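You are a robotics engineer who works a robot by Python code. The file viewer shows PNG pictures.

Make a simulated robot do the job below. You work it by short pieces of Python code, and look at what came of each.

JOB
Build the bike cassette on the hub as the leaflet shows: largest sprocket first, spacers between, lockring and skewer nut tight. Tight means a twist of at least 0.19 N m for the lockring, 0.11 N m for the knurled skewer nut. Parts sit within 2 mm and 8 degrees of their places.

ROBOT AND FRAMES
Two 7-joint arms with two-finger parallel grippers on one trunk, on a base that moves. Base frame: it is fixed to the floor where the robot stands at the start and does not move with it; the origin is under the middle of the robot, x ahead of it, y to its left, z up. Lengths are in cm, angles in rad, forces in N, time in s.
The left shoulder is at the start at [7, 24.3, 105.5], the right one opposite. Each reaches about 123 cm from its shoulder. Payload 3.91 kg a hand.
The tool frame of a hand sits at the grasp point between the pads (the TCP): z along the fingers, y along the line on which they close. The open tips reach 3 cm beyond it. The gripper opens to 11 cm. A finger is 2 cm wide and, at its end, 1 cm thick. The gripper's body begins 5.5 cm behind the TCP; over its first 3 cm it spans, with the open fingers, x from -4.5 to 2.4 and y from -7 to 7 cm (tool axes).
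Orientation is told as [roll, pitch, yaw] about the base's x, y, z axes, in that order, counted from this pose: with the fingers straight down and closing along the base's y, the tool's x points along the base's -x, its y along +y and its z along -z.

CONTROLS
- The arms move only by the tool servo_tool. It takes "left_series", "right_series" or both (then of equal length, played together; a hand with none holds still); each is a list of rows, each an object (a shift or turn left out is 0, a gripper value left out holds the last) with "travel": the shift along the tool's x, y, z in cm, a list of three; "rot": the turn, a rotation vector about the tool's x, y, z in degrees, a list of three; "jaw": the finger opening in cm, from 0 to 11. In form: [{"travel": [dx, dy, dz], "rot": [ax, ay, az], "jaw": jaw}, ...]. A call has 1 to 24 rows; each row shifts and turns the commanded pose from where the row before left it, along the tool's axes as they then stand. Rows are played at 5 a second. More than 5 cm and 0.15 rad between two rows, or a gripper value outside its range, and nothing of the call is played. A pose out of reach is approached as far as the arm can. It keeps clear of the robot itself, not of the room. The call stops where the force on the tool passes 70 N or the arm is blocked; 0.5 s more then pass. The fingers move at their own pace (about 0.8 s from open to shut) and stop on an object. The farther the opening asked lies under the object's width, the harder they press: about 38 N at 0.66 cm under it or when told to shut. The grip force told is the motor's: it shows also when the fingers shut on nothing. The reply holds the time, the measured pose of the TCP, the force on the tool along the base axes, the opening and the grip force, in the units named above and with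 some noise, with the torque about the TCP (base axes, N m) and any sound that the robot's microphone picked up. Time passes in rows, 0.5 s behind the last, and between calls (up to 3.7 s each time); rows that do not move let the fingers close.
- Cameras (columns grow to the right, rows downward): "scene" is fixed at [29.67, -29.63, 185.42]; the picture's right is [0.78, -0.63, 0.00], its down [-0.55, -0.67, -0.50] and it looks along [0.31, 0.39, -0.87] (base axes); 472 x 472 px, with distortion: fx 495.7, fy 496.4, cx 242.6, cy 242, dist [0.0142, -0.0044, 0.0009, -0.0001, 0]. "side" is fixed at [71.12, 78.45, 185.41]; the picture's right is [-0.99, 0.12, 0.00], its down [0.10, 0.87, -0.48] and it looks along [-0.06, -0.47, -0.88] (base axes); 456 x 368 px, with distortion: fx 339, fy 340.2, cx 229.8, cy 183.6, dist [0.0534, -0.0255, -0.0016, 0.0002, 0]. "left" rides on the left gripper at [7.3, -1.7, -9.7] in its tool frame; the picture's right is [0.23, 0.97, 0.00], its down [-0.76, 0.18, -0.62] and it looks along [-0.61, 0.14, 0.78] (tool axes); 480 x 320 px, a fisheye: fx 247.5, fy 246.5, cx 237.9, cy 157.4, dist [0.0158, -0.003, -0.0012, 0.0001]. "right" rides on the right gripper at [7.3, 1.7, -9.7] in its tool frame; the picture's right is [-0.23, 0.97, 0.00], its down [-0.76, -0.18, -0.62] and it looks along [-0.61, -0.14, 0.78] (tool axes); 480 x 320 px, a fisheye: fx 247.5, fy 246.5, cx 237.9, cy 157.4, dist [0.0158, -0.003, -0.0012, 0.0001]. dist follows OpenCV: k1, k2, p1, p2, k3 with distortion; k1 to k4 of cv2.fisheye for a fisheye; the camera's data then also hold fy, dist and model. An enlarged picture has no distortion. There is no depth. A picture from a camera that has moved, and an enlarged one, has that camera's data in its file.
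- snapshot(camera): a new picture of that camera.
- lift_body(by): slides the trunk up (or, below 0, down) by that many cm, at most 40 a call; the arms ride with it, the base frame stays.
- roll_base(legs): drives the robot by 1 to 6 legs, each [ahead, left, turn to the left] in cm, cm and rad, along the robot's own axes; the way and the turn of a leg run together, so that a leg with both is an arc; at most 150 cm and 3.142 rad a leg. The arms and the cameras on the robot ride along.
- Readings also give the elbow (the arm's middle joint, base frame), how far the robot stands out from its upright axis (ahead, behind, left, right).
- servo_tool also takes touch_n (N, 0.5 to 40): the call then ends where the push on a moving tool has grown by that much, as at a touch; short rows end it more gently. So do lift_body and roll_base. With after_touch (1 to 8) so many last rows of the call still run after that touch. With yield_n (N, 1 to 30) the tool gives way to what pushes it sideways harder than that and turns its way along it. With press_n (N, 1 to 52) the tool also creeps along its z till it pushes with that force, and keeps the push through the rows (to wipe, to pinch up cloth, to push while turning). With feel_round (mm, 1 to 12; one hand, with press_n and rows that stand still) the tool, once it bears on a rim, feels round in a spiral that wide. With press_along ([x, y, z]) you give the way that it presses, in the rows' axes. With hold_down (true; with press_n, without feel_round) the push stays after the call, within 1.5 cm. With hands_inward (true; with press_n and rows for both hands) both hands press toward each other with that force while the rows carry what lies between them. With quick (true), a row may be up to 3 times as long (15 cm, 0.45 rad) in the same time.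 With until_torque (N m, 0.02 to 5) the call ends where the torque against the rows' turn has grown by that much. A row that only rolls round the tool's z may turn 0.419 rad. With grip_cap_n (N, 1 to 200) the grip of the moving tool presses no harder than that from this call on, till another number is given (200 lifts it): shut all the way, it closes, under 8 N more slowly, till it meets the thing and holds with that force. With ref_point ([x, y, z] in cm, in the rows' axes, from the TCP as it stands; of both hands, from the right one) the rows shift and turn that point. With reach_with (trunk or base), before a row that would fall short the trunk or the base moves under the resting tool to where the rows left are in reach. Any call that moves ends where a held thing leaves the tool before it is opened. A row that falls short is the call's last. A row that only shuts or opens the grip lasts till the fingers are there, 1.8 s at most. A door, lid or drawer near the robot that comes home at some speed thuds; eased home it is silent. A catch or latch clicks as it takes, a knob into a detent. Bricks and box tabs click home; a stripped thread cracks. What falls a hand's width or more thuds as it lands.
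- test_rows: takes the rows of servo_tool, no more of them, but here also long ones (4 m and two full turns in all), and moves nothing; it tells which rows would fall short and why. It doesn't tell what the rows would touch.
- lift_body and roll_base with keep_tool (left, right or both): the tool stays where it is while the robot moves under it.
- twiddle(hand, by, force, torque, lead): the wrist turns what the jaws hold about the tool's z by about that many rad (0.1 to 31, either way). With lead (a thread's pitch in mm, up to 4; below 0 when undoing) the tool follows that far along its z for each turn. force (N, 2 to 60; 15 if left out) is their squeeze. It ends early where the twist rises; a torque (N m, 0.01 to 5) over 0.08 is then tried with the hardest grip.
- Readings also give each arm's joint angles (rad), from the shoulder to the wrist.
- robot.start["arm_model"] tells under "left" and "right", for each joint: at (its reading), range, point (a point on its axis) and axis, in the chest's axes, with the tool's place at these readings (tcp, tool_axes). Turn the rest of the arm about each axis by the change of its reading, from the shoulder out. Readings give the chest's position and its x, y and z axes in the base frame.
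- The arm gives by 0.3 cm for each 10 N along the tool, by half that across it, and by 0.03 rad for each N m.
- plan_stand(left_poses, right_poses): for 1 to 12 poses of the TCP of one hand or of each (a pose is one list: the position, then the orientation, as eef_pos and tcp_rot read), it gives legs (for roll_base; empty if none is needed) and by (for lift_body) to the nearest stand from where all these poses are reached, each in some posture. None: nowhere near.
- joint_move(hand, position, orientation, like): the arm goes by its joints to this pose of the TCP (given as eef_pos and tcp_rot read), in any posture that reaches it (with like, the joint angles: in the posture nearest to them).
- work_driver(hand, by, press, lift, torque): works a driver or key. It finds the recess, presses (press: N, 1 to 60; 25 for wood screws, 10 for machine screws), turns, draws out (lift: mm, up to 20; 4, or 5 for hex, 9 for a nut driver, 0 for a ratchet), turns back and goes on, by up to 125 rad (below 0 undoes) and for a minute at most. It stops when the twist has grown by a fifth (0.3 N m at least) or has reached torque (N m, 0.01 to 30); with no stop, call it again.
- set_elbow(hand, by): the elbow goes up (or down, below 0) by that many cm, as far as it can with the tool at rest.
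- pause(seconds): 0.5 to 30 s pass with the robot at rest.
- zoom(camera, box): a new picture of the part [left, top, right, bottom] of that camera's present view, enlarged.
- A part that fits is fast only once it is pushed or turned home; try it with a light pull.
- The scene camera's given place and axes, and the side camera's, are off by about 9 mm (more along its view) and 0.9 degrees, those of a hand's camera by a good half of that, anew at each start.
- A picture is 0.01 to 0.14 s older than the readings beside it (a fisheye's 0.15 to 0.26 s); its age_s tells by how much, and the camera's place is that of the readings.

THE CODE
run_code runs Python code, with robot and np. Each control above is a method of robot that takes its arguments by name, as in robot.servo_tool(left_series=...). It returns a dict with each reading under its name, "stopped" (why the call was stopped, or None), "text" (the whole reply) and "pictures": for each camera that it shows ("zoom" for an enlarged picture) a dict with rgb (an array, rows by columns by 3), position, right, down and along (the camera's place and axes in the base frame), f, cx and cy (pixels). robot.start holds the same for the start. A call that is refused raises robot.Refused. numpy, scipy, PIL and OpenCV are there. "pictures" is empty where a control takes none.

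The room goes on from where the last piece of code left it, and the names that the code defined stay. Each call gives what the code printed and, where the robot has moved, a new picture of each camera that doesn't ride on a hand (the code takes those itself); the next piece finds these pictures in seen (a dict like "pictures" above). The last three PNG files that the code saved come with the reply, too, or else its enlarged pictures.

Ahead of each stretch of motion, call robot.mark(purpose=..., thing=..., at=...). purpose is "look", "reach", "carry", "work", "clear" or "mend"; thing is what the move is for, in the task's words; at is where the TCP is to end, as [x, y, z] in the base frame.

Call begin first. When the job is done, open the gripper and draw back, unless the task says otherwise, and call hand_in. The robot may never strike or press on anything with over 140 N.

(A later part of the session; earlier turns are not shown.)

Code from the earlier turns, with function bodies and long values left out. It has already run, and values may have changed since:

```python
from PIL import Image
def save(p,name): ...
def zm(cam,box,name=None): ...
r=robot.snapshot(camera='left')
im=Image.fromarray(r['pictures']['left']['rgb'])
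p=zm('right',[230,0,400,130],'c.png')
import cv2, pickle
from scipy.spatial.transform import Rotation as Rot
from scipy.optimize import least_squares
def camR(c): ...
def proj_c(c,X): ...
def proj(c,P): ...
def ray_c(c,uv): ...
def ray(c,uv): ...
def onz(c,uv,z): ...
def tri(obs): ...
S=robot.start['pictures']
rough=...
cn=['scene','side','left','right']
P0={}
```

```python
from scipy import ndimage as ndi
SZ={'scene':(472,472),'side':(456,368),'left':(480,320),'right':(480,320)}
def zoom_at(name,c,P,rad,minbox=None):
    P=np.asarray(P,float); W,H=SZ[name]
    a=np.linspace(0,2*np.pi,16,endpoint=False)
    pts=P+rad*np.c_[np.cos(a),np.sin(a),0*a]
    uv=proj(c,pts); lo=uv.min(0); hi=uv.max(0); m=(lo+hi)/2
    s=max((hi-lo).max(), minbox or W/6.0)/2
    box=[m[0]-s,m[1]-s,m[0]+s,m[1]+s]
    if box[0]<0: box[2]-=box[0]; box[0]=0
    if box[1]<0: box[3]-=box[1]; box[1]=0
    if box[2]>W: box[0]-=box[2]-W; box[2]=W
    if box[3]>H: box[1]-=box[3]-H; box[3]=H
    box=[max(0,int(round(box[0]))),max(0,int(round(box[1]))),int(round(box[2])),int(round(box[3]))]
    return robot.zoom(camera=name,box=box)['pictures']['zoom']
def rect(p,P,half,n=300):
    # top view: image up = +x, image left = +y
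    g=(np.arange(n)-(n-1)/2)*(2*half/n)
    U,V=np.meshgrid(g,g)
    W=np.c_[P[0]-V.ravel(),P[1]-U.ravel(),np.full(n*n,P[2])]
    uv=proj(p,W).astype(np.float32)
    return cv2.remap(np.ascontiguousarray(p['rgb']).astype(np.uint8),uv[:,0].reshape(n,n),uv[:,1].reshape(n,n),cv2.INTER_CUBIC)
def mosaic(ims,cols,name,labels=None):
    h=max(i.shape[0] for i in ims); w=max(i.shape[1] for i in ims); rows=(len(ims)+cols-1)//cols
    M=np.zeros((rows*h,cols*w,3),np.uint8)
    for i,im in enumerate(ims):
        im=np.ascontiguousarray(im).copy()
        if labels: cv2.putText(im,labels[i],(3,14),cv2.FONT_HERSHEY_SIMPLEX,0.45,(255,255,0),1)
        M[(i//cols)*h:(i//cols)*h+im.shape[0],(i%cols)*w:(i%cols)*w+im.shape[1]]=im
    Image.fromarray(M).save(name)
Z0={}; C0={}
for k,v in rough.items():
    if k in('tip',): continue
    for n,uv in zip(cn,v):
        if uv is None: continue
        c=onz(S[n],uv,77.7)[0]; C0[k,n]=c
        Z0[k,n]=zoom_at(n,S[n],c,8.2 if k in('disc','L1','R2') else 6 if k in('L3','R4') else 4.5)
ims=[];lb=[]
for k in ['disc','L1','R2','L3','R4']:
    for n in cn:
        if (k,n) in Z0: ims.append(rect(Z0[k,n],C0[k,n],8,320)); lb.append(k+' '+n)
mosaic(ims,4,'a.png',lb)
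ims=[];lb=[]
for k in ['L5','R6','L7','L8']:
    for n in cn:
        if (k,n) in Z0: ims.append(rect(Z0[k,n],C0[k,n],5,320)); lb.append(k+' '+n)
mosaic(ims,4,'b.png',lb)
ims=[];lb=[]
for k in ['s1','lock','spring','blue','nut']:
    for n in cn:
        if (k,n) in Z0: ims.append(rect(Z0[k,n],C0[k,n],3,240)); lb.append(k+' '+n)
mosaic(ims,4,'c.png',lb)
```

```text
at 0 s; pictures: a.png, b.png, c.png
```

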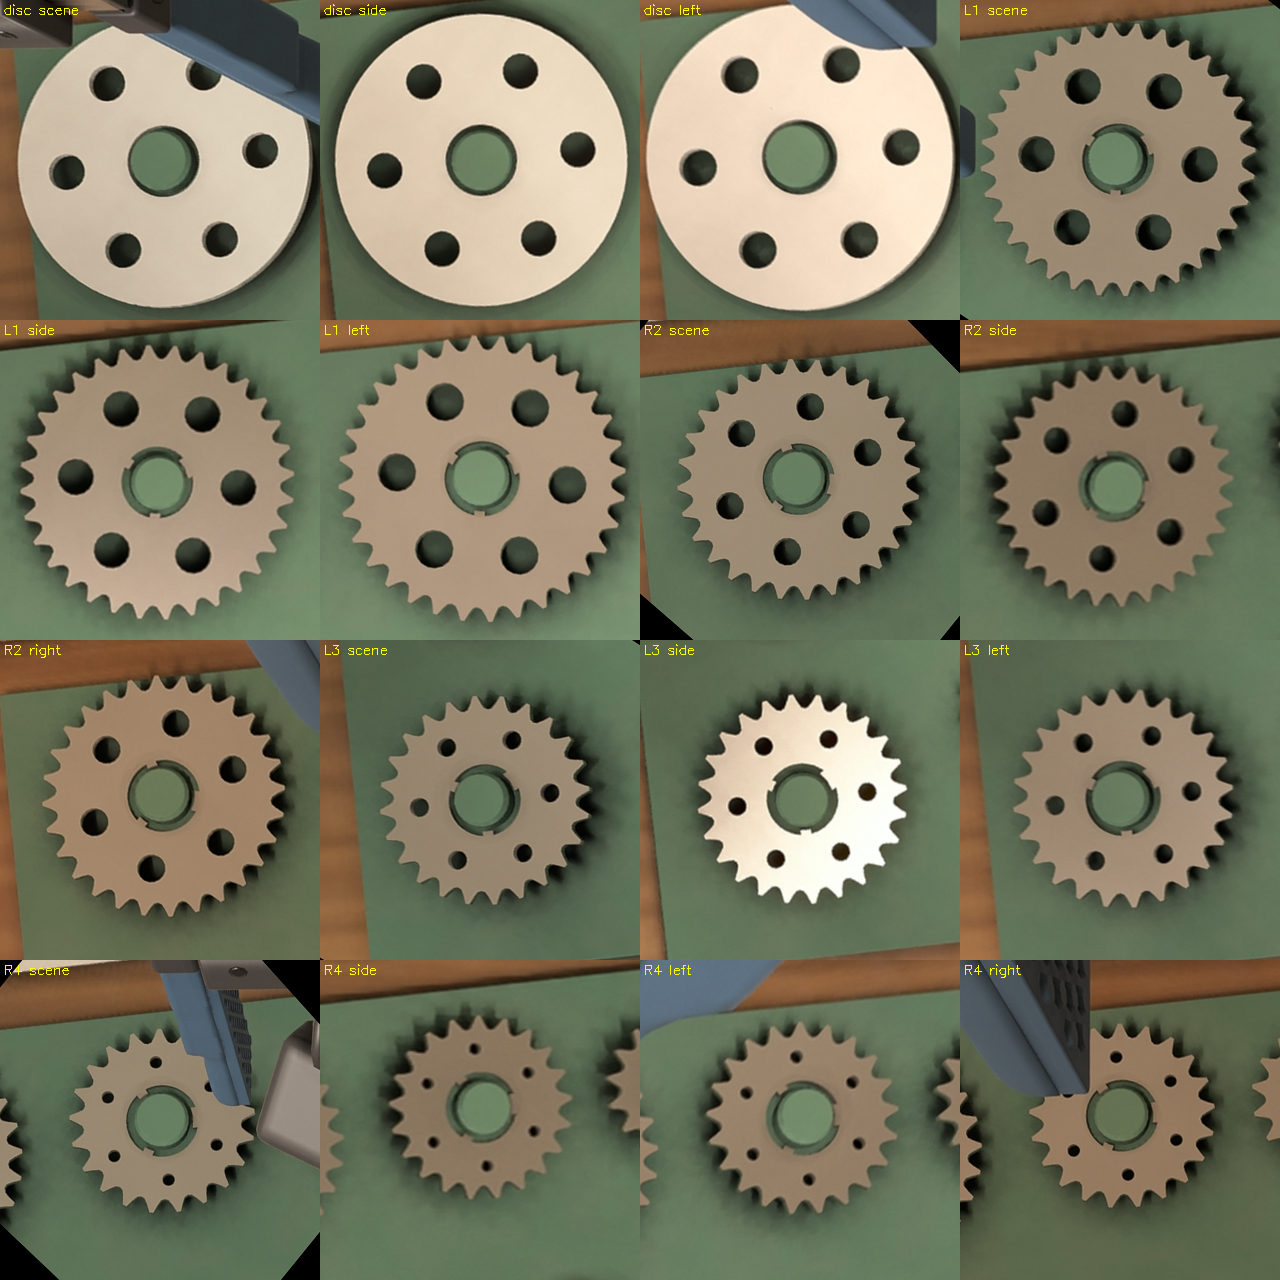

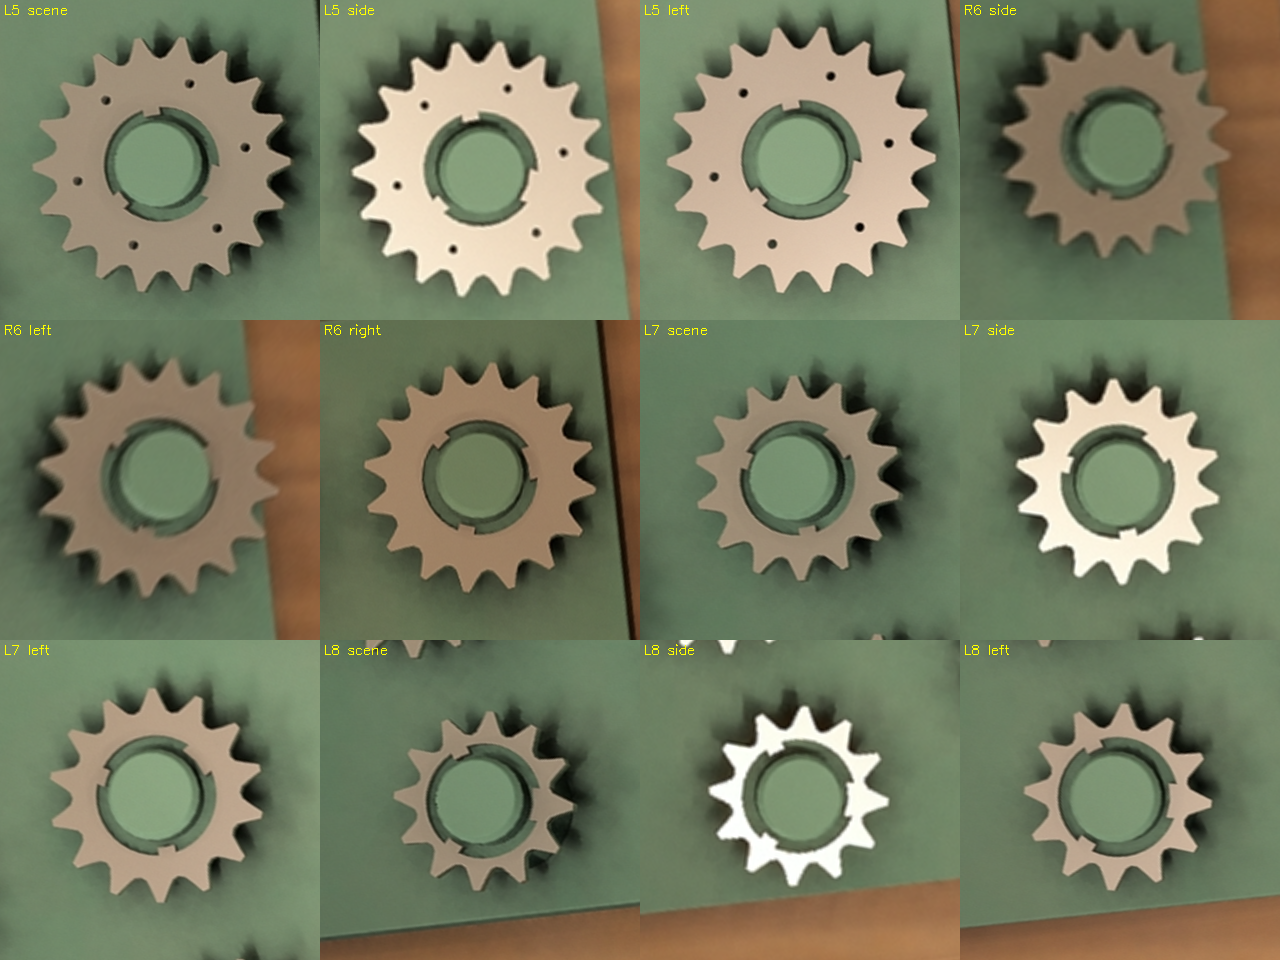

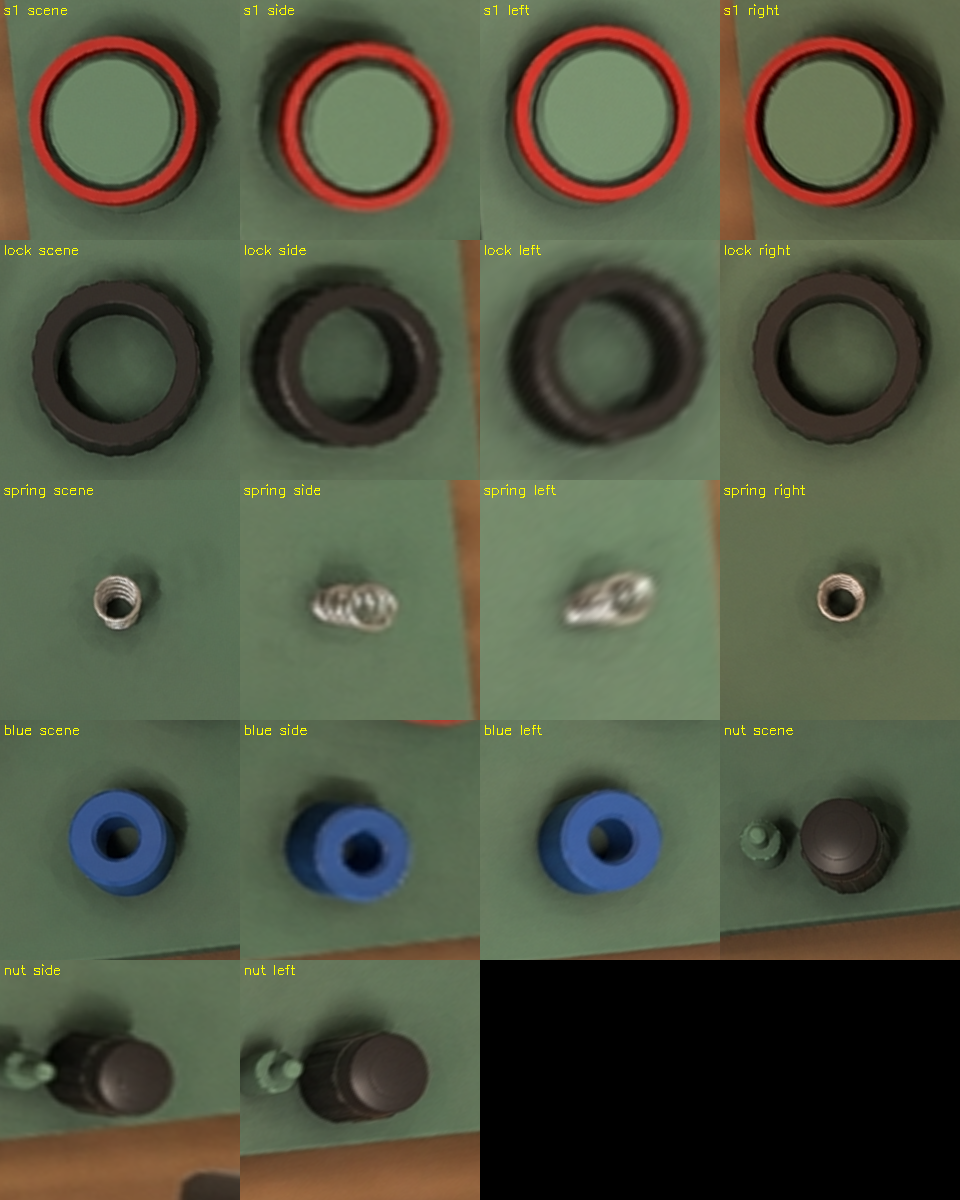

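```python
def polar(p,P,rs,ths,chan):
    img=np.asarray(p['rgb']).astype(np.float32)
    ch=chan(img)
    T,Rr=np.meshgrid(ths,rs,indexing='ij')
    W=np.c_[P[0]+Rr.ravel()*np.cos(T.ravel()),P[1]+Rr.ravel()*np.sin(T.ravel()),np.full(T.size,P[2])]
    uv=proj(p,W)
    v=ndi.map_coordinates(ch,[uv[:,1],uv[:,0]],order=1,cval=np.nan)
    return v.reshape(T.shape)
chR=lambda i:i[...,0]
chRG=lambda i:i[...,0]-i[...,1]
chB=lambda i:i[...,2]-i[...,0]
chG=lambda i:i[...,1]
chL=lambda i:i.mean(2)
def edges(p,P,r0,r1,sign,chan,n=720,sm=0.02,dr=0.005):
    rs=np.arange(r0,r1,dr); ths=np.linspace(0,2*np.pi,n,endpoint=False)
    v=polar(p,P,rs,ths,chan)
    g=ndi.gaussian_filter1d(v,sm/dr,axis=1,order=1,mode='nearest')*sign
    g=np.nan_to_num(g,nan=-1)
    i=g.argmax(1); s=g.max(1)/dr
    ok=(i>1)&(i<len(rs)-2)
    return ths,rs[i],s,ok
def fit_prof(th,r,ok,N=0,ell=True,sc=0.02):
    cols=[np.ones_like(th),np.cos(th),np.sin(th)]
    if ell: cols+=[np.cos(2*th),np.sin(2*th)]
    if N:
        for h in (1,2,3): cols+=[np.cos(h*N*th),np.sin(h*N*th)]
    A=np.array(cols).T; w=ok.astype(float)
    for it in range(25):
        x=np.linalg.lstsq(A*w[:,None],r*w,rcond=None)[0]; e=r-A@x
        s=max(sc,0.4*0.7**it); w=ok/(1+(e/s)**2)
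    inl=ok&(np.abs(e)<2.5*sc)
    return x,e,inl
def fit_circ(p,P,r0,r1,sign,chan,N=0,it=4,ell=True,sm=0.02,sc=0.02,sel=None,minS=0):
    P=np.array(P,float)
    for k in range(it):
        th,r,s,ok=edges(p,P,r0,r1,sign,chan,sm=sm)
        ok=ok&(s>minS)
        if sel is not None: ok=ok&sel(th)
        x,e,inl=fit_prof(th,r,ok,N,ell,sc)
        P[:2]+=x[1:3]
    return P,x,inl.mean(),e[inl].std()
TE={'disc':0,'L1':32,'R2':28,'L3':24,'R4':21,'L5':18,'R6':16,'L7':14,'L8':12}
RO={'disc':7.35,'L1':6.85,'R2':6.05,'L3':5.25,'R4':4.65,'L5':4.05,'R6':3.65,'L7':3.25,'L8':2.82}
OBS=[]
def addobs(name,p,pid,P,sig=0.03,tag='start'):
    d=(np.asarray(P)-p['position']); dist=np.linalg.norm(d)
    OBS.append(dict(cam=name,pos=np.array(p['position']),R=camR(p),d=camR(p)@d/dist,pid=pid,sig=sig,tag=tag))
for (k,n),p in Z0.items():
    if k in TE:
        P,x,fr,sd=fit_circ(p,C0[k,n],RO[k]-0.9,RO[k]+0.55,-1,chR,TE[k],sc=0.04)
        P,x,fr,sd=fit_circ(p,P,x[0]-0.45,x[0]+0.45,-1,chR,TE[k],sc=0.04)
        ph=np.degrees(np.arctan2(x[6],x[5])/TE[k]) if TE[k] else 0
        print(k,n,P,'r %.3f ell %.3f %.3f amp %.2f ph %.2f inl %.2f sd %.3f'%(x[0],x[3],x[4],np.hypot(*x[5:7]) if TE[k] else 0,ph,fr,sd))
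        C0[k,n]=P; addobs(n,p,k,P)
    elif k[0]=='s' and k!='spring':
        P,x,fr,sd=fit_circ(p,C0[k,n],1.6,2.7,-1,chRG)
        Pi,xi,fri,sdi=fit_circ(p,P,1.5,2.0,1,chRG)
        print(k,n,P,Pi-P,'r %.3f %.3f ell %.3f %.3f inl %.2f sd %.3f'%(x[0],xi[0],x[3],x[4],fr,sd))
        C0[k,n]=(P+Pi)/2; addobs(n,p,k,(P+Pi)/2)
```

```text
disc scene [70.242 64.373 77.7  ] r 7.109 ell -0.118 0.074 amp 0.00 ph 0.00 inl 0.56 sd 0.035
disc side [73.197 63.728 77.7  ] r 7.301 ell -0.001 -0.002 amp 0.00 ph 0.00 inl 1.00 sd 0.008
disc left [73.751 64.014 77.7  ] r 7.650 ell -0.009 0.001 amp 0.00 ph 0.00 inl 0.87 sd 0.021
L1 scene [72.976 47.229 77.7  ] r 6.456 ell -0.014 -0.038 amp 0.35 ph 3.54 inl 0.92 sd 0.039
L1 side [75.567 46.733 77.7  ] r 6.464 ell 0.007 -0.002 amp 0.35 ph 3.71 inl 0.99 sd 0.031
L1 left [76.063 46.104 77.7  ] r 6.753 ell -0.008 0.003 amp 0.36 ph 3.31 inl 0.99 sd 0.025
L3 scene [54.451 63.229 77.7  ] r 4.849 ell 0.000 -0.033 amp 0.35 ph 5.98 inl 0.97 sd 0.037
L3 side [57.054 62.478 77.7  ] r 4.847 ell 0.002 -0.001 amp 0.35 ph 6.24 inl 0.99 sd 0.029
L3 left [56.841 62.779 77.7  ] r 5.068 ell -0.010 -0.000 amp 0.36 ph 5.86 inl 0.99 sd 0.028
L5 scene [55.472 40.39  77.7  ] r 3.618 ell -0.004 -0.021 amp 0.35 ph -8.96 inl 0.99 sd 0.028
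L5 side [58.055 39.786 77.7  ] r 3.611 ell 0.005 -0.004 amp 0.35 ph -8.75 inl 0.99 sd 0.031
L5 left [57.69  38.897 77.7  ] r 3.773 ell -0.003 0.000 amp 0.36 ph -9.14 inl 1.00 sd 0.019
L7 scene [58.763 51.926 77.7  ] r 2.801 ell -0.003 -0.016 amp 0.35 ph 2.47 inl 1.00 sd 0.029
L7 side [61.343 51.27  77.7  ] r 2.807 ell 0.003 -0.003 amp 0.35 ph 2.66 inl 0.99 sd 0.030
L7 left [61.237 50.965 77.7  ] r 2.927 ell -0.005 -0.000 amp 0.36 ph 2.26 inl 1.00 sd 0.023
L8 scene [51.083 49.66  77.7  ] r 2.397 ell -0.002 -0.014 amp 0.35 ph -3.96 inl 0.99 sd 0.025
L8 side [53.675 48.929 77.7  ] r 2.406 ell 0.002 -0.003 amp 0.35 ph -3.71 inl 0.99 sd 0.030
L8 left [53.195 48.548 77.7  ] r 2.502 ell -0.004 -0.000 amp 0.36 ph -4.13 inl 1.00 sd 0.021
R2 scene [78.482  2.465 77.7  ] r 5.646 ell -0.018 -0.018 amp 0.35 ph 4.09 inl 0.99 sd 0.032
R2 side [80.921  2.44  77.7  ] r 5.617 ell 0.014 -0.003 amp 0.35 ph 3.99 inl 0.93 sd 0.038
R2 right [79.882  1.318 77.7  ] r 5.653 ell -0.013 -0.024 amp 0.35 ph 3.59 inl 0.97 sd 0.035
R4 scene [ 80.441 -10.586  77.7  ] r 4.217 ell -0.015 -0.006 amp 0.35 ph 2.06 inl 0.84 sd 0.028
R4 side [ 82.824 -10.395  77.7  ] r 4.186 ell 0.007 0.000 amp 0.33 ph 1.87 inl 0.93 sd 0.039
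R4 left [ 83.19  -14.015  77.7  ] r 4.384 ell 0.001 0.006 amp 0.36 ph 1.59 inl 0.97 sd 0.033
R4 right [ 81.765 -11.76   77.7  ] r 4.218 ell -0.013 -0.014 amp 0.34 ph 1.52 inl 0.89 sd 0.032
R6 side [ 83.9   -20.274  77.7  ] r 3.176 ell 0.008 -0.000 amp 0.34 ph -6.25 inl 0.91 sd 0.041
R6 left [ 84.227 -24.427  77.7  ] r 3.316 ell 0.011 -0.001 amp 0.35 ph -6.63 inl 0.92 sd 0.037
R6 right [ 82.839 -21.869  77.7  ] r 3.205 ell -0.012 -0.004 amp 0.35 ph -6.50 inl 1.00 sd 0.026
s1 scene [66.344  6.826 77.7  ] [0.006 0.006 0.   ] r 2.100 1.788 ell 0.006 0.002 inl 0.95 sd 0.014
s1 side [68.8    6.642 77.7  ] [-0.007 -0.023  0.   ] r 2.098 1.734 ell -0.006 -0.010 inl 1.00 sd 0.015
s1 left [68.674  3.976 77.7  ] [ 0.004 -0.014  0.   ] r 2.193 1.848 ell 0.002 -0.025 inl 1.00 sd 0.009
s1 right [67.713  5.778 77.7  ] [0.006 0.021 0.   ] r 2.106 1.794 ell 0.000 0.007 inl 1.00 sd 0.013
s2 scene [67.201 -0.861 77.7  ] [0.011 0.01  0.   ] r 2.102 1.792 ell 0.007 0.002 inl 1.00 sd 0.013
s2 side [69.629 -0.906 77.7  ] [-0.007 -0.02   0.   ] r 2.094 1.726 ell -0.007 -0.008 inl 0.99 sd 0.015
s2 left [69.482 -3.976 77.7  ] [ 0.011 -0.029  0.   ] r 2.197 1.846 ell -0.004 -0.026 inl 1.00 sd 0.014
s2 right [68.542 -1.906 77.7  ] [0.001 0.008 0.   ] r 2.106 1.800 ell -0.001 0.003 inl 1.00 sd 0.009
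s3 scene [68.054 -8.542 77.7  ] [0.011 0.006 0.   ] r 2.101 1.792 ell 0.009 -0.001 inl 1.00 sd 0.011
s3 side [70.462 -8.44  77.7  ] [-0.004 -0.028  0.   ] r 2.098 1.724 ell -0.018 -0.010 inl 0.97 sd 0.017
s3 left [ 70.294 -11.909  77.7  ] [ 0.008 -0.03   0.   ] r 2.202 1.832 ell -0.009 -0.034 inl 1.00 sd 0.015
s3 right [69.362 -9.611 77.7  ] [0.002 0.009 0.   ] r 2.106 1.803 ell 0.003 0.003 inl 1.00 sd 0.007
s4 scene [ 68.9   -16.226  77.7  ] [0.021 0.01  0.   ] r 2.107 1.793 ell 0.013 0.003 inl 1.00 sd 0.011
s4 side [ 71.286 -15.951  77.7  ] [ 0.    -0.036  0.   ] r 2.110 1.717 ell -0.034 -0.012 inl 0.98 sd 0.016
s4 left [ 71.088 -19.839  77.7  ] [ 0.017 -0.038  0.   ] r 2.213 1.819 ell -0.021 -0.045 inl 0.97 sd 0.017
s4 right [ 70.148 -17.338  77.7  ] [0.004 0.005 0.   ] r 2.103 1.802 ell 0.005 0.001 inl 1.00 sd 0.005
s5 scene [60.538  2.317 77.7  ] [0.006 0.006 0.   ] r 2.101 1.794 ell 0.005 0.002 inl 1.00 sd 0.011
s5 side [63.012  2.203 77.7  ] [-0.005 -0.018  0.   ] r 2.095 1.737 ell -0.012 -0.007 inl 1.00 sd 0.014
s5 left [62.59  -0.669 77.7  ] [ 0.003 -0.019  0.   ] r 2.192 1.855 ell -0.006 -0.019 inl 0.99 sd 0.011
s5 right [61.854  1.336 77.7  ] [0.    0.009 0.   ] r 2.106 1.806 ell -0.000 -0.001 inl 1.00 sd 0.010
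s6 scene [61.392 -5.371 77.7  ] [0.01  0.008 0.   ] r 2.102 1.796 ell 0.007 0.003 inl 1.00 sd 0.009
s6 side [63.853 -5.33  77.7  ] [-0.008 -0.016  0.   ] r 2.093 1.728 ell -0.006 -0.009 inl 1.00 sd 0.015
s6 left [63.401 -8.622 77.7  ] [ 0.004 -0.031  0.   ] r 2.197 1.845 ell -0.015 -0.023 inl 0.96 sd 0.015
s6 right [62.669 -6.383 77.7  ] [0.    0.009 0.   ] r 2.108 1.809 ell -0.001 0.001 inl 1.00 sd 0.006
s7 scene [ 62.249 -13.051  77.7  ] [0.008 0.007 0.   ] r 2.102 1.794 ell 0.009 0.000 inl 1.00 sd 0.007
s7 side [ 64.697 -12.854  77.7  ] [-0.012 -0.019  0.   ] r 2.097 1.721 ell -0.014 -0.008 inl 1.00 sd 0.018
s7 left [ 64.206 -16.566  77.7  ] [-0.003 -0.014  0.   ] r 2.196 1.826 ell -0.010 -0.028 inl 0.93 sd 0.016
s7 right [ 63.474 -14.117  77.7  ] [-0.001  0.005  0.   ] r 2.106 1.809 ell -0.000 0.001 inl 1.00 sd 0.005
at 0 s; pictures: none, as the robot has not moved
```

```python
def up(p,s=2): 
    im=np.asarray(p['rgb']).astype(np.uint8); return cv2.resize(im,None,fx=s,fy=s,interpolation=cv2.INTER_CUBIC)
H0={}
H0['scene']=robot.zoom(camera='scene',box=[186,185,266,265])['pictures']['zoom']
H0['side']=robot.zoom(camera='side',box=[176,155,252,216])['pictures']['zoom']
H0['left']=robot.zoom(camera='left',box=[160,30,240,110])['pictures']['zoom']
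H0['right']=robot.zoom(camera='right',box=[400,0,476,60])['pictures']['zoom']
for n in cn: print(n,H0[n]['rgb'].shape,H0[n]['f'])
Image.fromarray(up(H0['left'])).save('a.png'); Image.fromarray(up(H0['right'])).save('b.png')
F0={}
F0['left',0]=robot.zoom(camera='left',box=[80,80,160,160])['pictures']['zoom']
F0['left',1]=robot.zoom(camera='left',box=[300,120,380,200])['pictures']['zoom']
F0['right',0]=robot.zoom(camera='right',box=[95,115,175,195])['pictures']['zoom']
F0['right',1]=robot.zoom(camera='right',box=[305,75,385,155])['pictures']['zoom']
mosaic([up(F0[k],1.3) for k in F0],2,'c.png',[str(k) for k in F0])
```

```text
scene (472, 472, 3) 2925.8
side (373, 456, 3) 2035.2
left (480, 480, 3) 1224.6
right (480, 480, 3) 290.1
at 0 s; pictures: a.png, b.png, c.png
```

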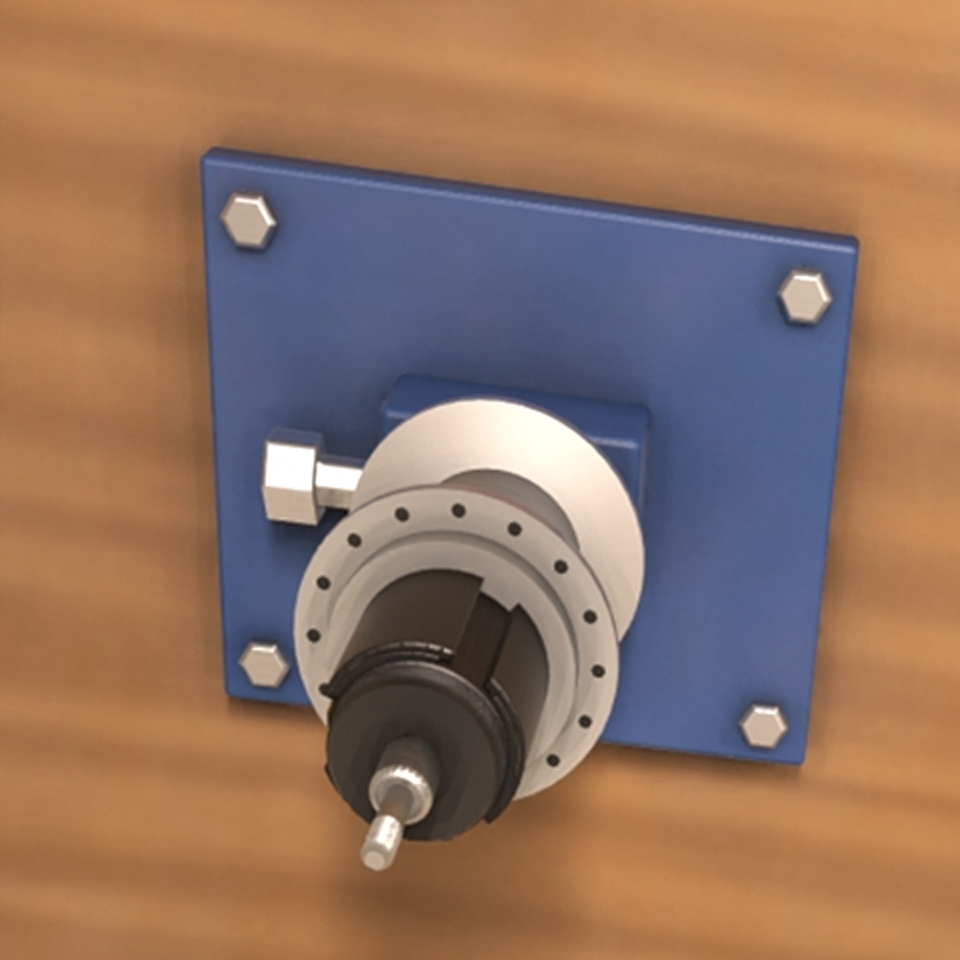

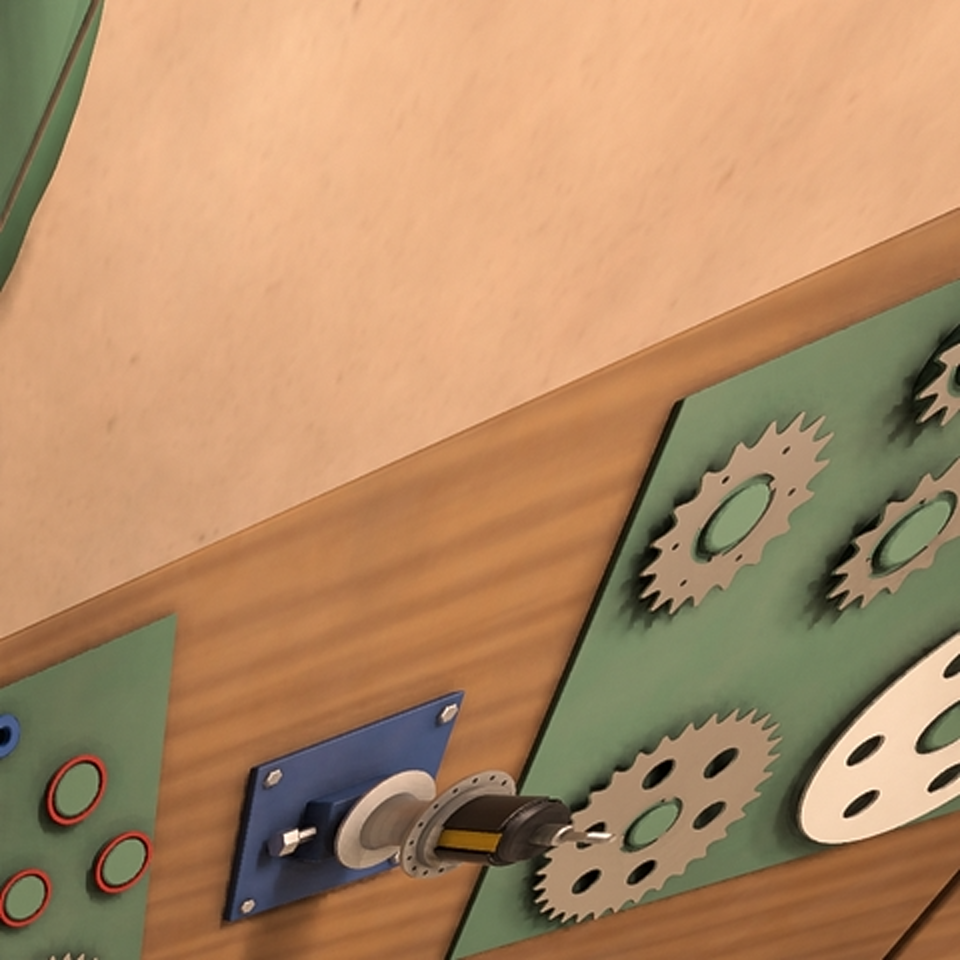

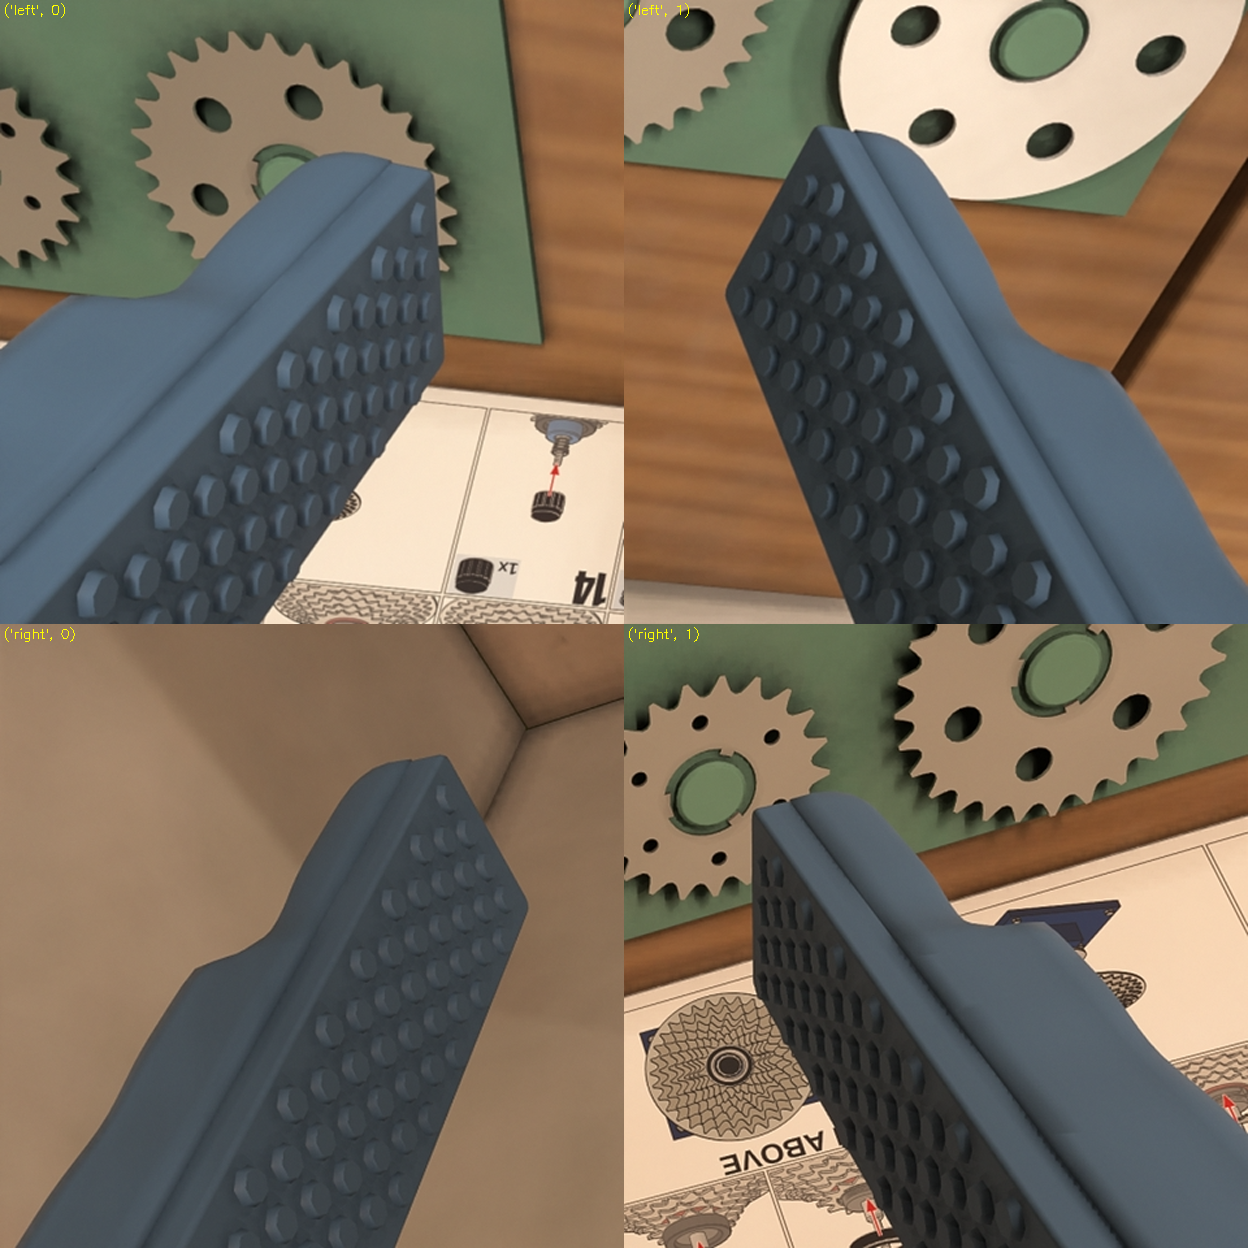

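```python
def addpix(name,p,pid,uv,s=2,sig=0.03,tag='start'):
    uv=(np.array(uv,float)+0.5)/s-0.5
    OBS.append(dict(cam=name,pos=np.array(p['position']),R=camR(p),d=ray_c(p,uv)[0],pid=pid,sig=sig,tag=tag))
OBS=[o for o in OBS if not(o['pid']=='disc' and o['cam']=='scene')]
H0['side']=robot.zoom(camera='side',box=[175,150,255,215])['pictures']['zoom']
pk={'left':dict(bnr=(248,220),bnl=(805,297),bfr=(264,665),bfl=(764,727),tip=(376,859)),
'scene':dict(bnl=(136,552),bnr=(500,874),bfr=(806,609),tip=(451,79)),
'side':dict(bfr=(288,361),bnr=(567,305),bnl=(646,608),bfl=(355,669),tip=(443,177)),
'right':dict(bnr=(274,777),bnl=(449,713),bfr=(248,907),tip=(609,837))}
for n in pk:
    for k,uv in pk[n].items(): addpix(n,H0[n],k,uv,sig=0.04 if n!='right' else 0.08)
for k,uv in dict(L5=(368,258),L1=(326,412)).items():
    c=onz(H0['right'],uv,77.7)[0]
    P,x,fr,sd=fit_circ(H0['right'],c,RO[k]-0.9,RO[k]+0.55,-1,chR,TE[k],sc=0.05,sm=0.04)
    print(k,P,x[:5],fr,sd); addobs('right',H0['right'],k,P,0.06)
# nominal hand-eye
def Rtool(rpy): return Rot.from_euler('xyz',rpy).as_matrix()@np.diag([-1.,1,-1])
HE={}
for h in('left','right'):
    Rt=Rtool(robot.start[h+'_tcp_rot']); HE[h]=(Rt.T@(S[h]['position']-np.array(robot.start[h+'_eef_pos'])),camR(S[h])@Rt); print(HE[h])
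FOBS=[]
def addf(h,p,uv,s,sx,sy,w):
    uv=(np.array(uv,float)+0.5)/s-0.5
    FOBS.append(dict(cam=h,d=ray_c(p,uv)[0],sx=sx,sy=sy,w=w))
addf('left',F0['left',0],(433,172),1.3,1,-1,11);addf('left',F0['left',0],(444,364),1.3,-1,-1,11)
addf('left',F0['left',1],(198,125),1.3,1,1,11);addf('left',F0['left',1],(101,295),1.3,-1,1,11)
addf('right',F0['right',0],(445,131),1.3,1,-1,11);addf('right',F0['right',0],(529,284),1.3,-1,-1,11)
addf('right',F0['right',1],(129,184),1.3,1,1,11);addf('right',F0['right',1],(129,366),1.3,-1,1,11)
CAL={n:np.zeros(7) for n in cn}; PT={}; FG=np.array([1.0,0.03,3.0])
GROUPS=[['L1','R2','L3','R4','L5','R6','L7','L8'],['s1','s2','s3','s4','s5','s6','s7'],['bnr','bnl','bfr','bfl']]
def corr_d(d,c):
    d=np.atleast_2d(d).copy(); d[:,:2]*=(1+c[6]); d/=np.linalg.norm(d,axis=1)[:,None]
    return Rot.from_rotvec(c[3:6]).apply(d)
def BA(verbose=True,fsig=0.003,psig=(0.03,0.0007)):
    global FG
    ids=sorted({o['pid'] for o in OBS})
    for k in ids:
        if k not in PT:
            A=np.eye(3)*1e-6;b=A@np.array([70,20,78.])
            for o in OBS:
                if o['pid']==k:
                    c=CAL[o['cam']]; d=corr_d(o['d'],c)[0]@o['R']; M=np.eye(3)-np.outer(d,d); A+=M; b+=M@(o['pos']+c[:3]@o['R'])
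            PT[k]=np.linalg.solve(A,b)
    views=sorted({(o['cam'],o['tag']) for o in OBS if o['cam'] in('left','right')})
    ci=np.array([cn.index(o['cam']) for o in OBS]); pi=np.array([ids.index(o['pid']) for o in OBS])
    vi=np.array([views.index((o['cam'],o['tag'])) if o['cam'] in('left','right') else len(views) for o in OBS])
    D=np.array([o['d'] for o in OBS]); Rm=np.array([o['R'] for o in OBS]); Pm=np.array([o['pos'] for o in OBS]); sg=np.array([o['sig'] for o in OBS])
    nP=len(ids); nV=len(views)
    def raw(x):
        C=x[:28].reshape(4,7); P=x[31:31+3*nP].reshape(-1,3); V=np.r_[x[31+3*nP:].reshape(-1,6),np.zeros((1,6))]
        c=C[ci]; d=D.copy(); d[:,:2]*=(1+c[:,6:7]); d/=np.linalg.norm(d,axis=1)[:,None]
        d=Rot.from_rotvec(c[:,3:6]).apply(d)
        dw=Rot.from_rotvec(V[vi,3:]).apply(np.einsum('ni,nij->nj',d,Rm)); o=Pm+np.einsum('ni,nij->nj',c[:,:3],Rm)+V[vi,:3]
        return np.cross(P[pi]-o,dw),C,P,V
    def res(x):
        e,C,P,V=raw(x); fg=x[28:31]
        out=[(e/sg[:,None]).ravel()]
        for i,n in enumerate(cn):
            s=[0.9,0.9,1.5,.016,.016,.016,fsig] if i<2 else [.5,.5,.9,.009,.009,.009,fsig]
            out.append(C[i]/s)
        out.append((fg-[1,0.03,3])/[0.04,0.04,0.04])
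        for f in FOBS:
            c=C[cn.index(f['cam'])]; t,R=HE[f['cam']]
            X=np.array([f['sx']*fg[0],f['sy']*(f['w']/2+fg[1]),fg[2]])
            out.append(np.cross(X-(t+c[:3]@R),corr_d(f['d'],c)[0]@R)/0.02)
        for g in GROUPS:
            z=np.array([P[ids.index(k),2] for k in g if k in ids]); out.append((z-z.mean())/0.02)
        out.append((V[:-1]/([psig[0]]*3+[psig[1]]*3)).ravel())
        return np.concatenate(out)
    x0=np.concatenate([CAL[n] for n in cn]+[FG]+[PT[k] for k in ids]+[np.zeros(6*nV)])
    s=least_squares(res,x0,loss='soft_l1',f_scale=2.0,x_scale='jac')
    e,C,P,V=raw(s.x)
    for i,n in enumerate(cn): CAL[n]=C[i].copy()
    for i,k in enumerate(ids): PT[k]=P[i].copy()
    FG=s.x[28:31].copy()
    cov=np.linalg.pinv(s.jac.T@s.jac); sd=np.sqrt(np.diag(cov))
    if verbose:
        print('cost',s.cost,'n',len(OBS),'FG',FG)
        for i,n in enumerate(cn): print(n,C[i,:3],np.degrees(C[i,3:6]),'f %.4f'%C[i,6],'| sd',sd[7*i:7*i+3],np.degrees(sd[7*i+3:7*i+6]),'rms %.3f'%np.sqrt((e[ci==i]**2).sum(1).mean()))
        for i,k in enumerate(ids): print(k,P[i],sd[31+3*i:34+3*i],'max %.3f'%np.linalg.norm(e[pi==i],axis=1).max())
        for v,vv in zip(views,V): print(v,vv[:3],np.degrees(vv[3:]))
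    return s
s=BA()
```

```text
L5 [57.005 39.449 77.7  ] [ 3.637 -0.    -0.001  0.001 -0.035] 0.9486111111111111 0.044962600391760164
L1 [74.589 46.01  77.7  ] [ 6.464 -0.001 -0.    -0.016 -0.065] 0.7736111111111111 0.054701506753442174
(array([ 7.288, -1.797, -9.795]), array([[ 0.229,  0.973, -0.001],
       [-0.762,  0.178, -0.622],
       [-0.606,  0.143,  0.783]]))
(array([ 7.172,  1.823, -9.712]), array([[-0.228,  0.974,  0.002],
       [-0.763, -0.178, -0.622],
       [-0.605, -0.143,  0.783]]))
cost 11.959663068199518 n 75 FG [0.976 0.036 2.997]
scene [0.531 0.759 0.298] [0.736 0.872 0.248] f -0.0001 | sd [0.226 0.269 0.348] [0.137 0.113 0.089] rms 0.009
side [-0.425 -0.438 -0.036] [0.711 0.411 0.421] f 0.0002 | sd [0.271 0.223 0.395] [0.108 0.136 0.096] rms 0.008
left [ 0.558 -0.394  1.183] [-0.02  -0.336  0.001] f 0.0007 | sd [0.027 0.046 0.107] [0.146 0.089 0.07 ] rms 0.011
right [-0.036 -0.091 -0.667] [-0.766  0.105  0.489] f -0.0005 | sd [0.034 0.05  0.121] [0.146 0.109 0.067] rms 0.037
L1 [75.134 45.328 79.407] [0.151 0.109 0.181] max 0.027
L3 [56.973 61.116 79.408] [0.139 0.141 0.18 ] max 0.008
L5 [57.707 38.569 79.409] [0.127 0.087 0.18 ] max 0.016
L7 [61.098 49.96  79.408] [0.135 0.114 0.18 ] max 0.003
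L8 [53.478 47.704 79.41 ] [0.129 0.107 0.18 ] max 0.006
R2 [80.046  1.072 79.41 ] [0.153 0.059 0.18 ] max 0.006
R4 [ 81.827 -11.833  79.411] [0.16  0.061 0.18 ] max 0.007
R6 [ 82.816 -21.802  79.407] [0.167 0.073 0.181] max 0.005
bfl [72.896 27.529 79.082] [0.145 0.076 0.18 ] max 0.018
bfr [73.996 16.553 79.081] [0.144 0.062 0.179] max 0.045
bnl [63.905 26.63  79.087] [0.131 0.07  0.179] max 0.015
bnr [64.988 15.66  79.086] [0.132 0.057 0.179] max 0.049
disc [72.951 62.213 79.457] [0.155 0.148 0.191] max 0.000
s1 [68.022  5.415 79.504] [0.136 0.049 0.174] max 0.008
s2 [68.777 -2.154 79.506] [0.139 0.049 0.174] max 0.009
s3 [69.532 -9.722 79.506] [0.143 0.052 0.174] max 0.011
s4 [ 70.274 -17.296  79.503] [0.147 0.058 0.175] max 0.010
s5 [62.229  1.02  79.507] [0.13  0.047 0.173] max 0.010
s6 [62.981 -6.55  79.507] [0.134 0.049 0.174] max 0.008
s7 [ 63.73  -14.12   79.506] [0.138 0.054 0.174] max 0.009
tip [68.933 21.606 96.835] [0.117 0.055 0.158] max 0.127
('left', 'start') [-0.007  0.     0.   ] [-0.005  0.003  0.004]
('right', 'start') [0.006 0.001 0.   ] [ 0.008 -0.008 -0.012]
at 0 s; pictures: 098_zoom.png
```

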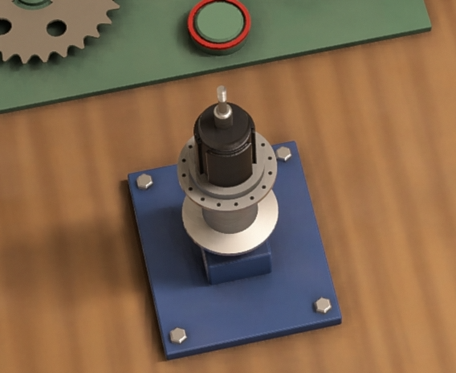

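```python
def cal(p,name):
    c=CAL[name]; R=camR(p); q=dict(p)
    q['position']=np.array(p['position'])+c[:3]@R
    R2=Rot.from_rotvec(c[3:6]).as_matrix().T@R
    q['right'],q['down'],q['along']=R2
    q['f']=p['f']/(1+c[6]); 
    if 'fy' in p: q['fy']=p['fy']/(1+c[6])
    q['name']=name
    return q
def zc(name,P,rad,minbox=None):
    c=cal(robot.snapshot(camera=name)['pictures'][name],name)
    return cal(zoom_at(name,c,P,rad,minbox),name)
def vplane(p,C,half,z0,z1,ppc=60):
    # vertical plane through C facing the camera
    d=np.array(C[:2])-p['position'][:2]; d/=np.linalg.norm(d); r=np.array([d[1],-d[0]])
    u=np.arange(-half,half,1/ppc); z=np.arange(z1,z0,-1/ppc); U,Zz=np.meshgrid(u,z)
    W=np.c_[C[0]+U.ravel()*r[0],C[1]+U.ravel()*r[1],Zz.ravel()]
    uv=proj(p,W).astype(np.float32)
    return cv2.remap(np.ascontiguousarray(p['rgb']).astype(np.uint8),uv[:,0].reshape(U.shape),uv[:,1].reshape(U.shape),cv2.INTER_CUBIC)
def circ3(C,r,z,n=180,a0=0,a1=360):
    a=np.radians(np.linspace(a0,a1,n)); return np.c_[C[0]+r*np.cos(a),C[1]+r*np.sin(a),np.full(n,z)]
def draw(im,p,pts,s=2,col=(0,255,255),dots=True,off=(0,0)):
    uv=(proj(p,pts)+0.5)*s-0.5-np.array(off)
    for u,v in uv:
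        if abs(u)<5000 and abs(v)<5000: cv2.circle(im,(int(round(u*16)),int(round(v*16))),10,col,-1,cv2.LINE_AA,4)
    return im
HUB=np.mean([PT[k] for k in GROUPS[2]],0)[:2]; print(HUB,PT['tip'])
Hc={n:cal(H0[n],n) for n in cn}
# heights of circle centres by the axis
def zaxis(p,uv,C=None,s=2):
    C=HUB if C is None else C
    d=ray(p,(np.array(uv,float)+.5)/s-.5)[0]; o=p['position']; t=((C[:2]-o[:2])@d[:2])/(d[:2]@d[:2]); X=o+t*d; return X,np.linalg.norm(X[:2]-C[:2])
def rz(p,pts,C=None,s=2):
    C=HUB if C is None else C
    uv=(np.array(pts,float)+.5)/s-.5
    f=lambda x:np.linalg.norm(onz(p,uv,x[1])[:,:2]-C[:2],axis=1)-x[0]
    z0=zaxis(p,np.mean(pts,0),C,s)[0][2]
    r=least_squares(f,[1.5,z0]); return r.x,r.fun
L=Hc['left']
print('spoke holes',rz(L,[(313,636),(323,583),(355,540),(402,514),(459,510),(514,529),(561,567),(590,617),(598,671),(585,721),(553,761)]))
Sx=Hc['scene']
print('spoke holes',rz(Sx,[(343,296),(332,337),(341,377),(368,412),(410,436),(459,444),(510,436),(552,412),(580,377),(590,337),(580,296),(553,261)]))
print('shoulder top',rz(Sx,[(350,328),(362,370),(400,400),(459,412),(520,398),(560,368),(572,330)]))
print('top of thread',rz(Sx,[(384,200),(455,138),(530,200),(457,258)]))
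print('axle top',zaxis(Sx,(454,155)),zaxis(L,(400,797)))
print('top centre',zaxis(Sx,(456,196)),zaxis(L,(412,760)))
ims=[]
for n in ['scene','side','left']:
    im=vplane(Hc[n],HUB,3.5,85,98,70)
    for z in range(85,99):
        y=int((98-z)*70); cv2.line(im,(0,y),(25,y),(255,255,0),1); cv2.putText(im,str(z),(26,y+4),0,0.45,(255,255,0),1)
    for u in range(-3,4): cv2.line(im,(int((3.5+u)*70),0),(int((3.5+u)*70),15),(255,255,0),1)
    ims.append(im)
mosaic(ims,3,'a.png')
# mat corners
mc={'Lnr':{'scene':(142.5,241.7),'left':(274.5,2.5),'side':(270.5,217.5)},}
ims=[];lb=[];MZ={}
for k,P in dict(Lfr=(81.5,35,78),Rfl=(86,10,78)).items():
    for n in cn:
        p=zc(n,P,3); MZ[k,n]=p; ims.append(rect(p,P,3,300)); lb.append(k+n)
mosaic(ims,4,'b.png',lb)
```

```text
[68.946 21.593] [68.933 21.606 96.835]
spoke holes (array([ 2.551, 88.404]), array([ 0.004,  0.002, -0.007,  0.006,  0.009, -0.004, -0.001, -0.001, -0.005, -0.006,  0.003]))
spoke holes (array([ 2.554, 88.338]), array([-0.009,  0.001, -0.004, -0.003,  0.001, -0.004,  0.007, -0.   ,  0.001,  0.006, -0.006,  0.01 ]))
shoulder top (array([ 2.226, 88.929]), array([-0.042,  0.038,  0.007, -0.037, -0.018,  0.058, -0.006]))
top of thread (array([ 1.4  , 93.068]), array([-0.021,  0.004,  0.015,  0.002]))
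axle top (array([68.937, 21.6  , 94.46 ]), np.float64(0.011624125242960855)) (array([68.948, 21.601, 94.601]), np.float64(0.008302980878929894))
top centre (array([68.945, 21.594, 93.122]), np.float64(0.0008594655441610715)) (array([68.939, 21.563, 93.177]), np.float64(0.03114660030322846))
at 0 s; pictures: a.png, b.png
```

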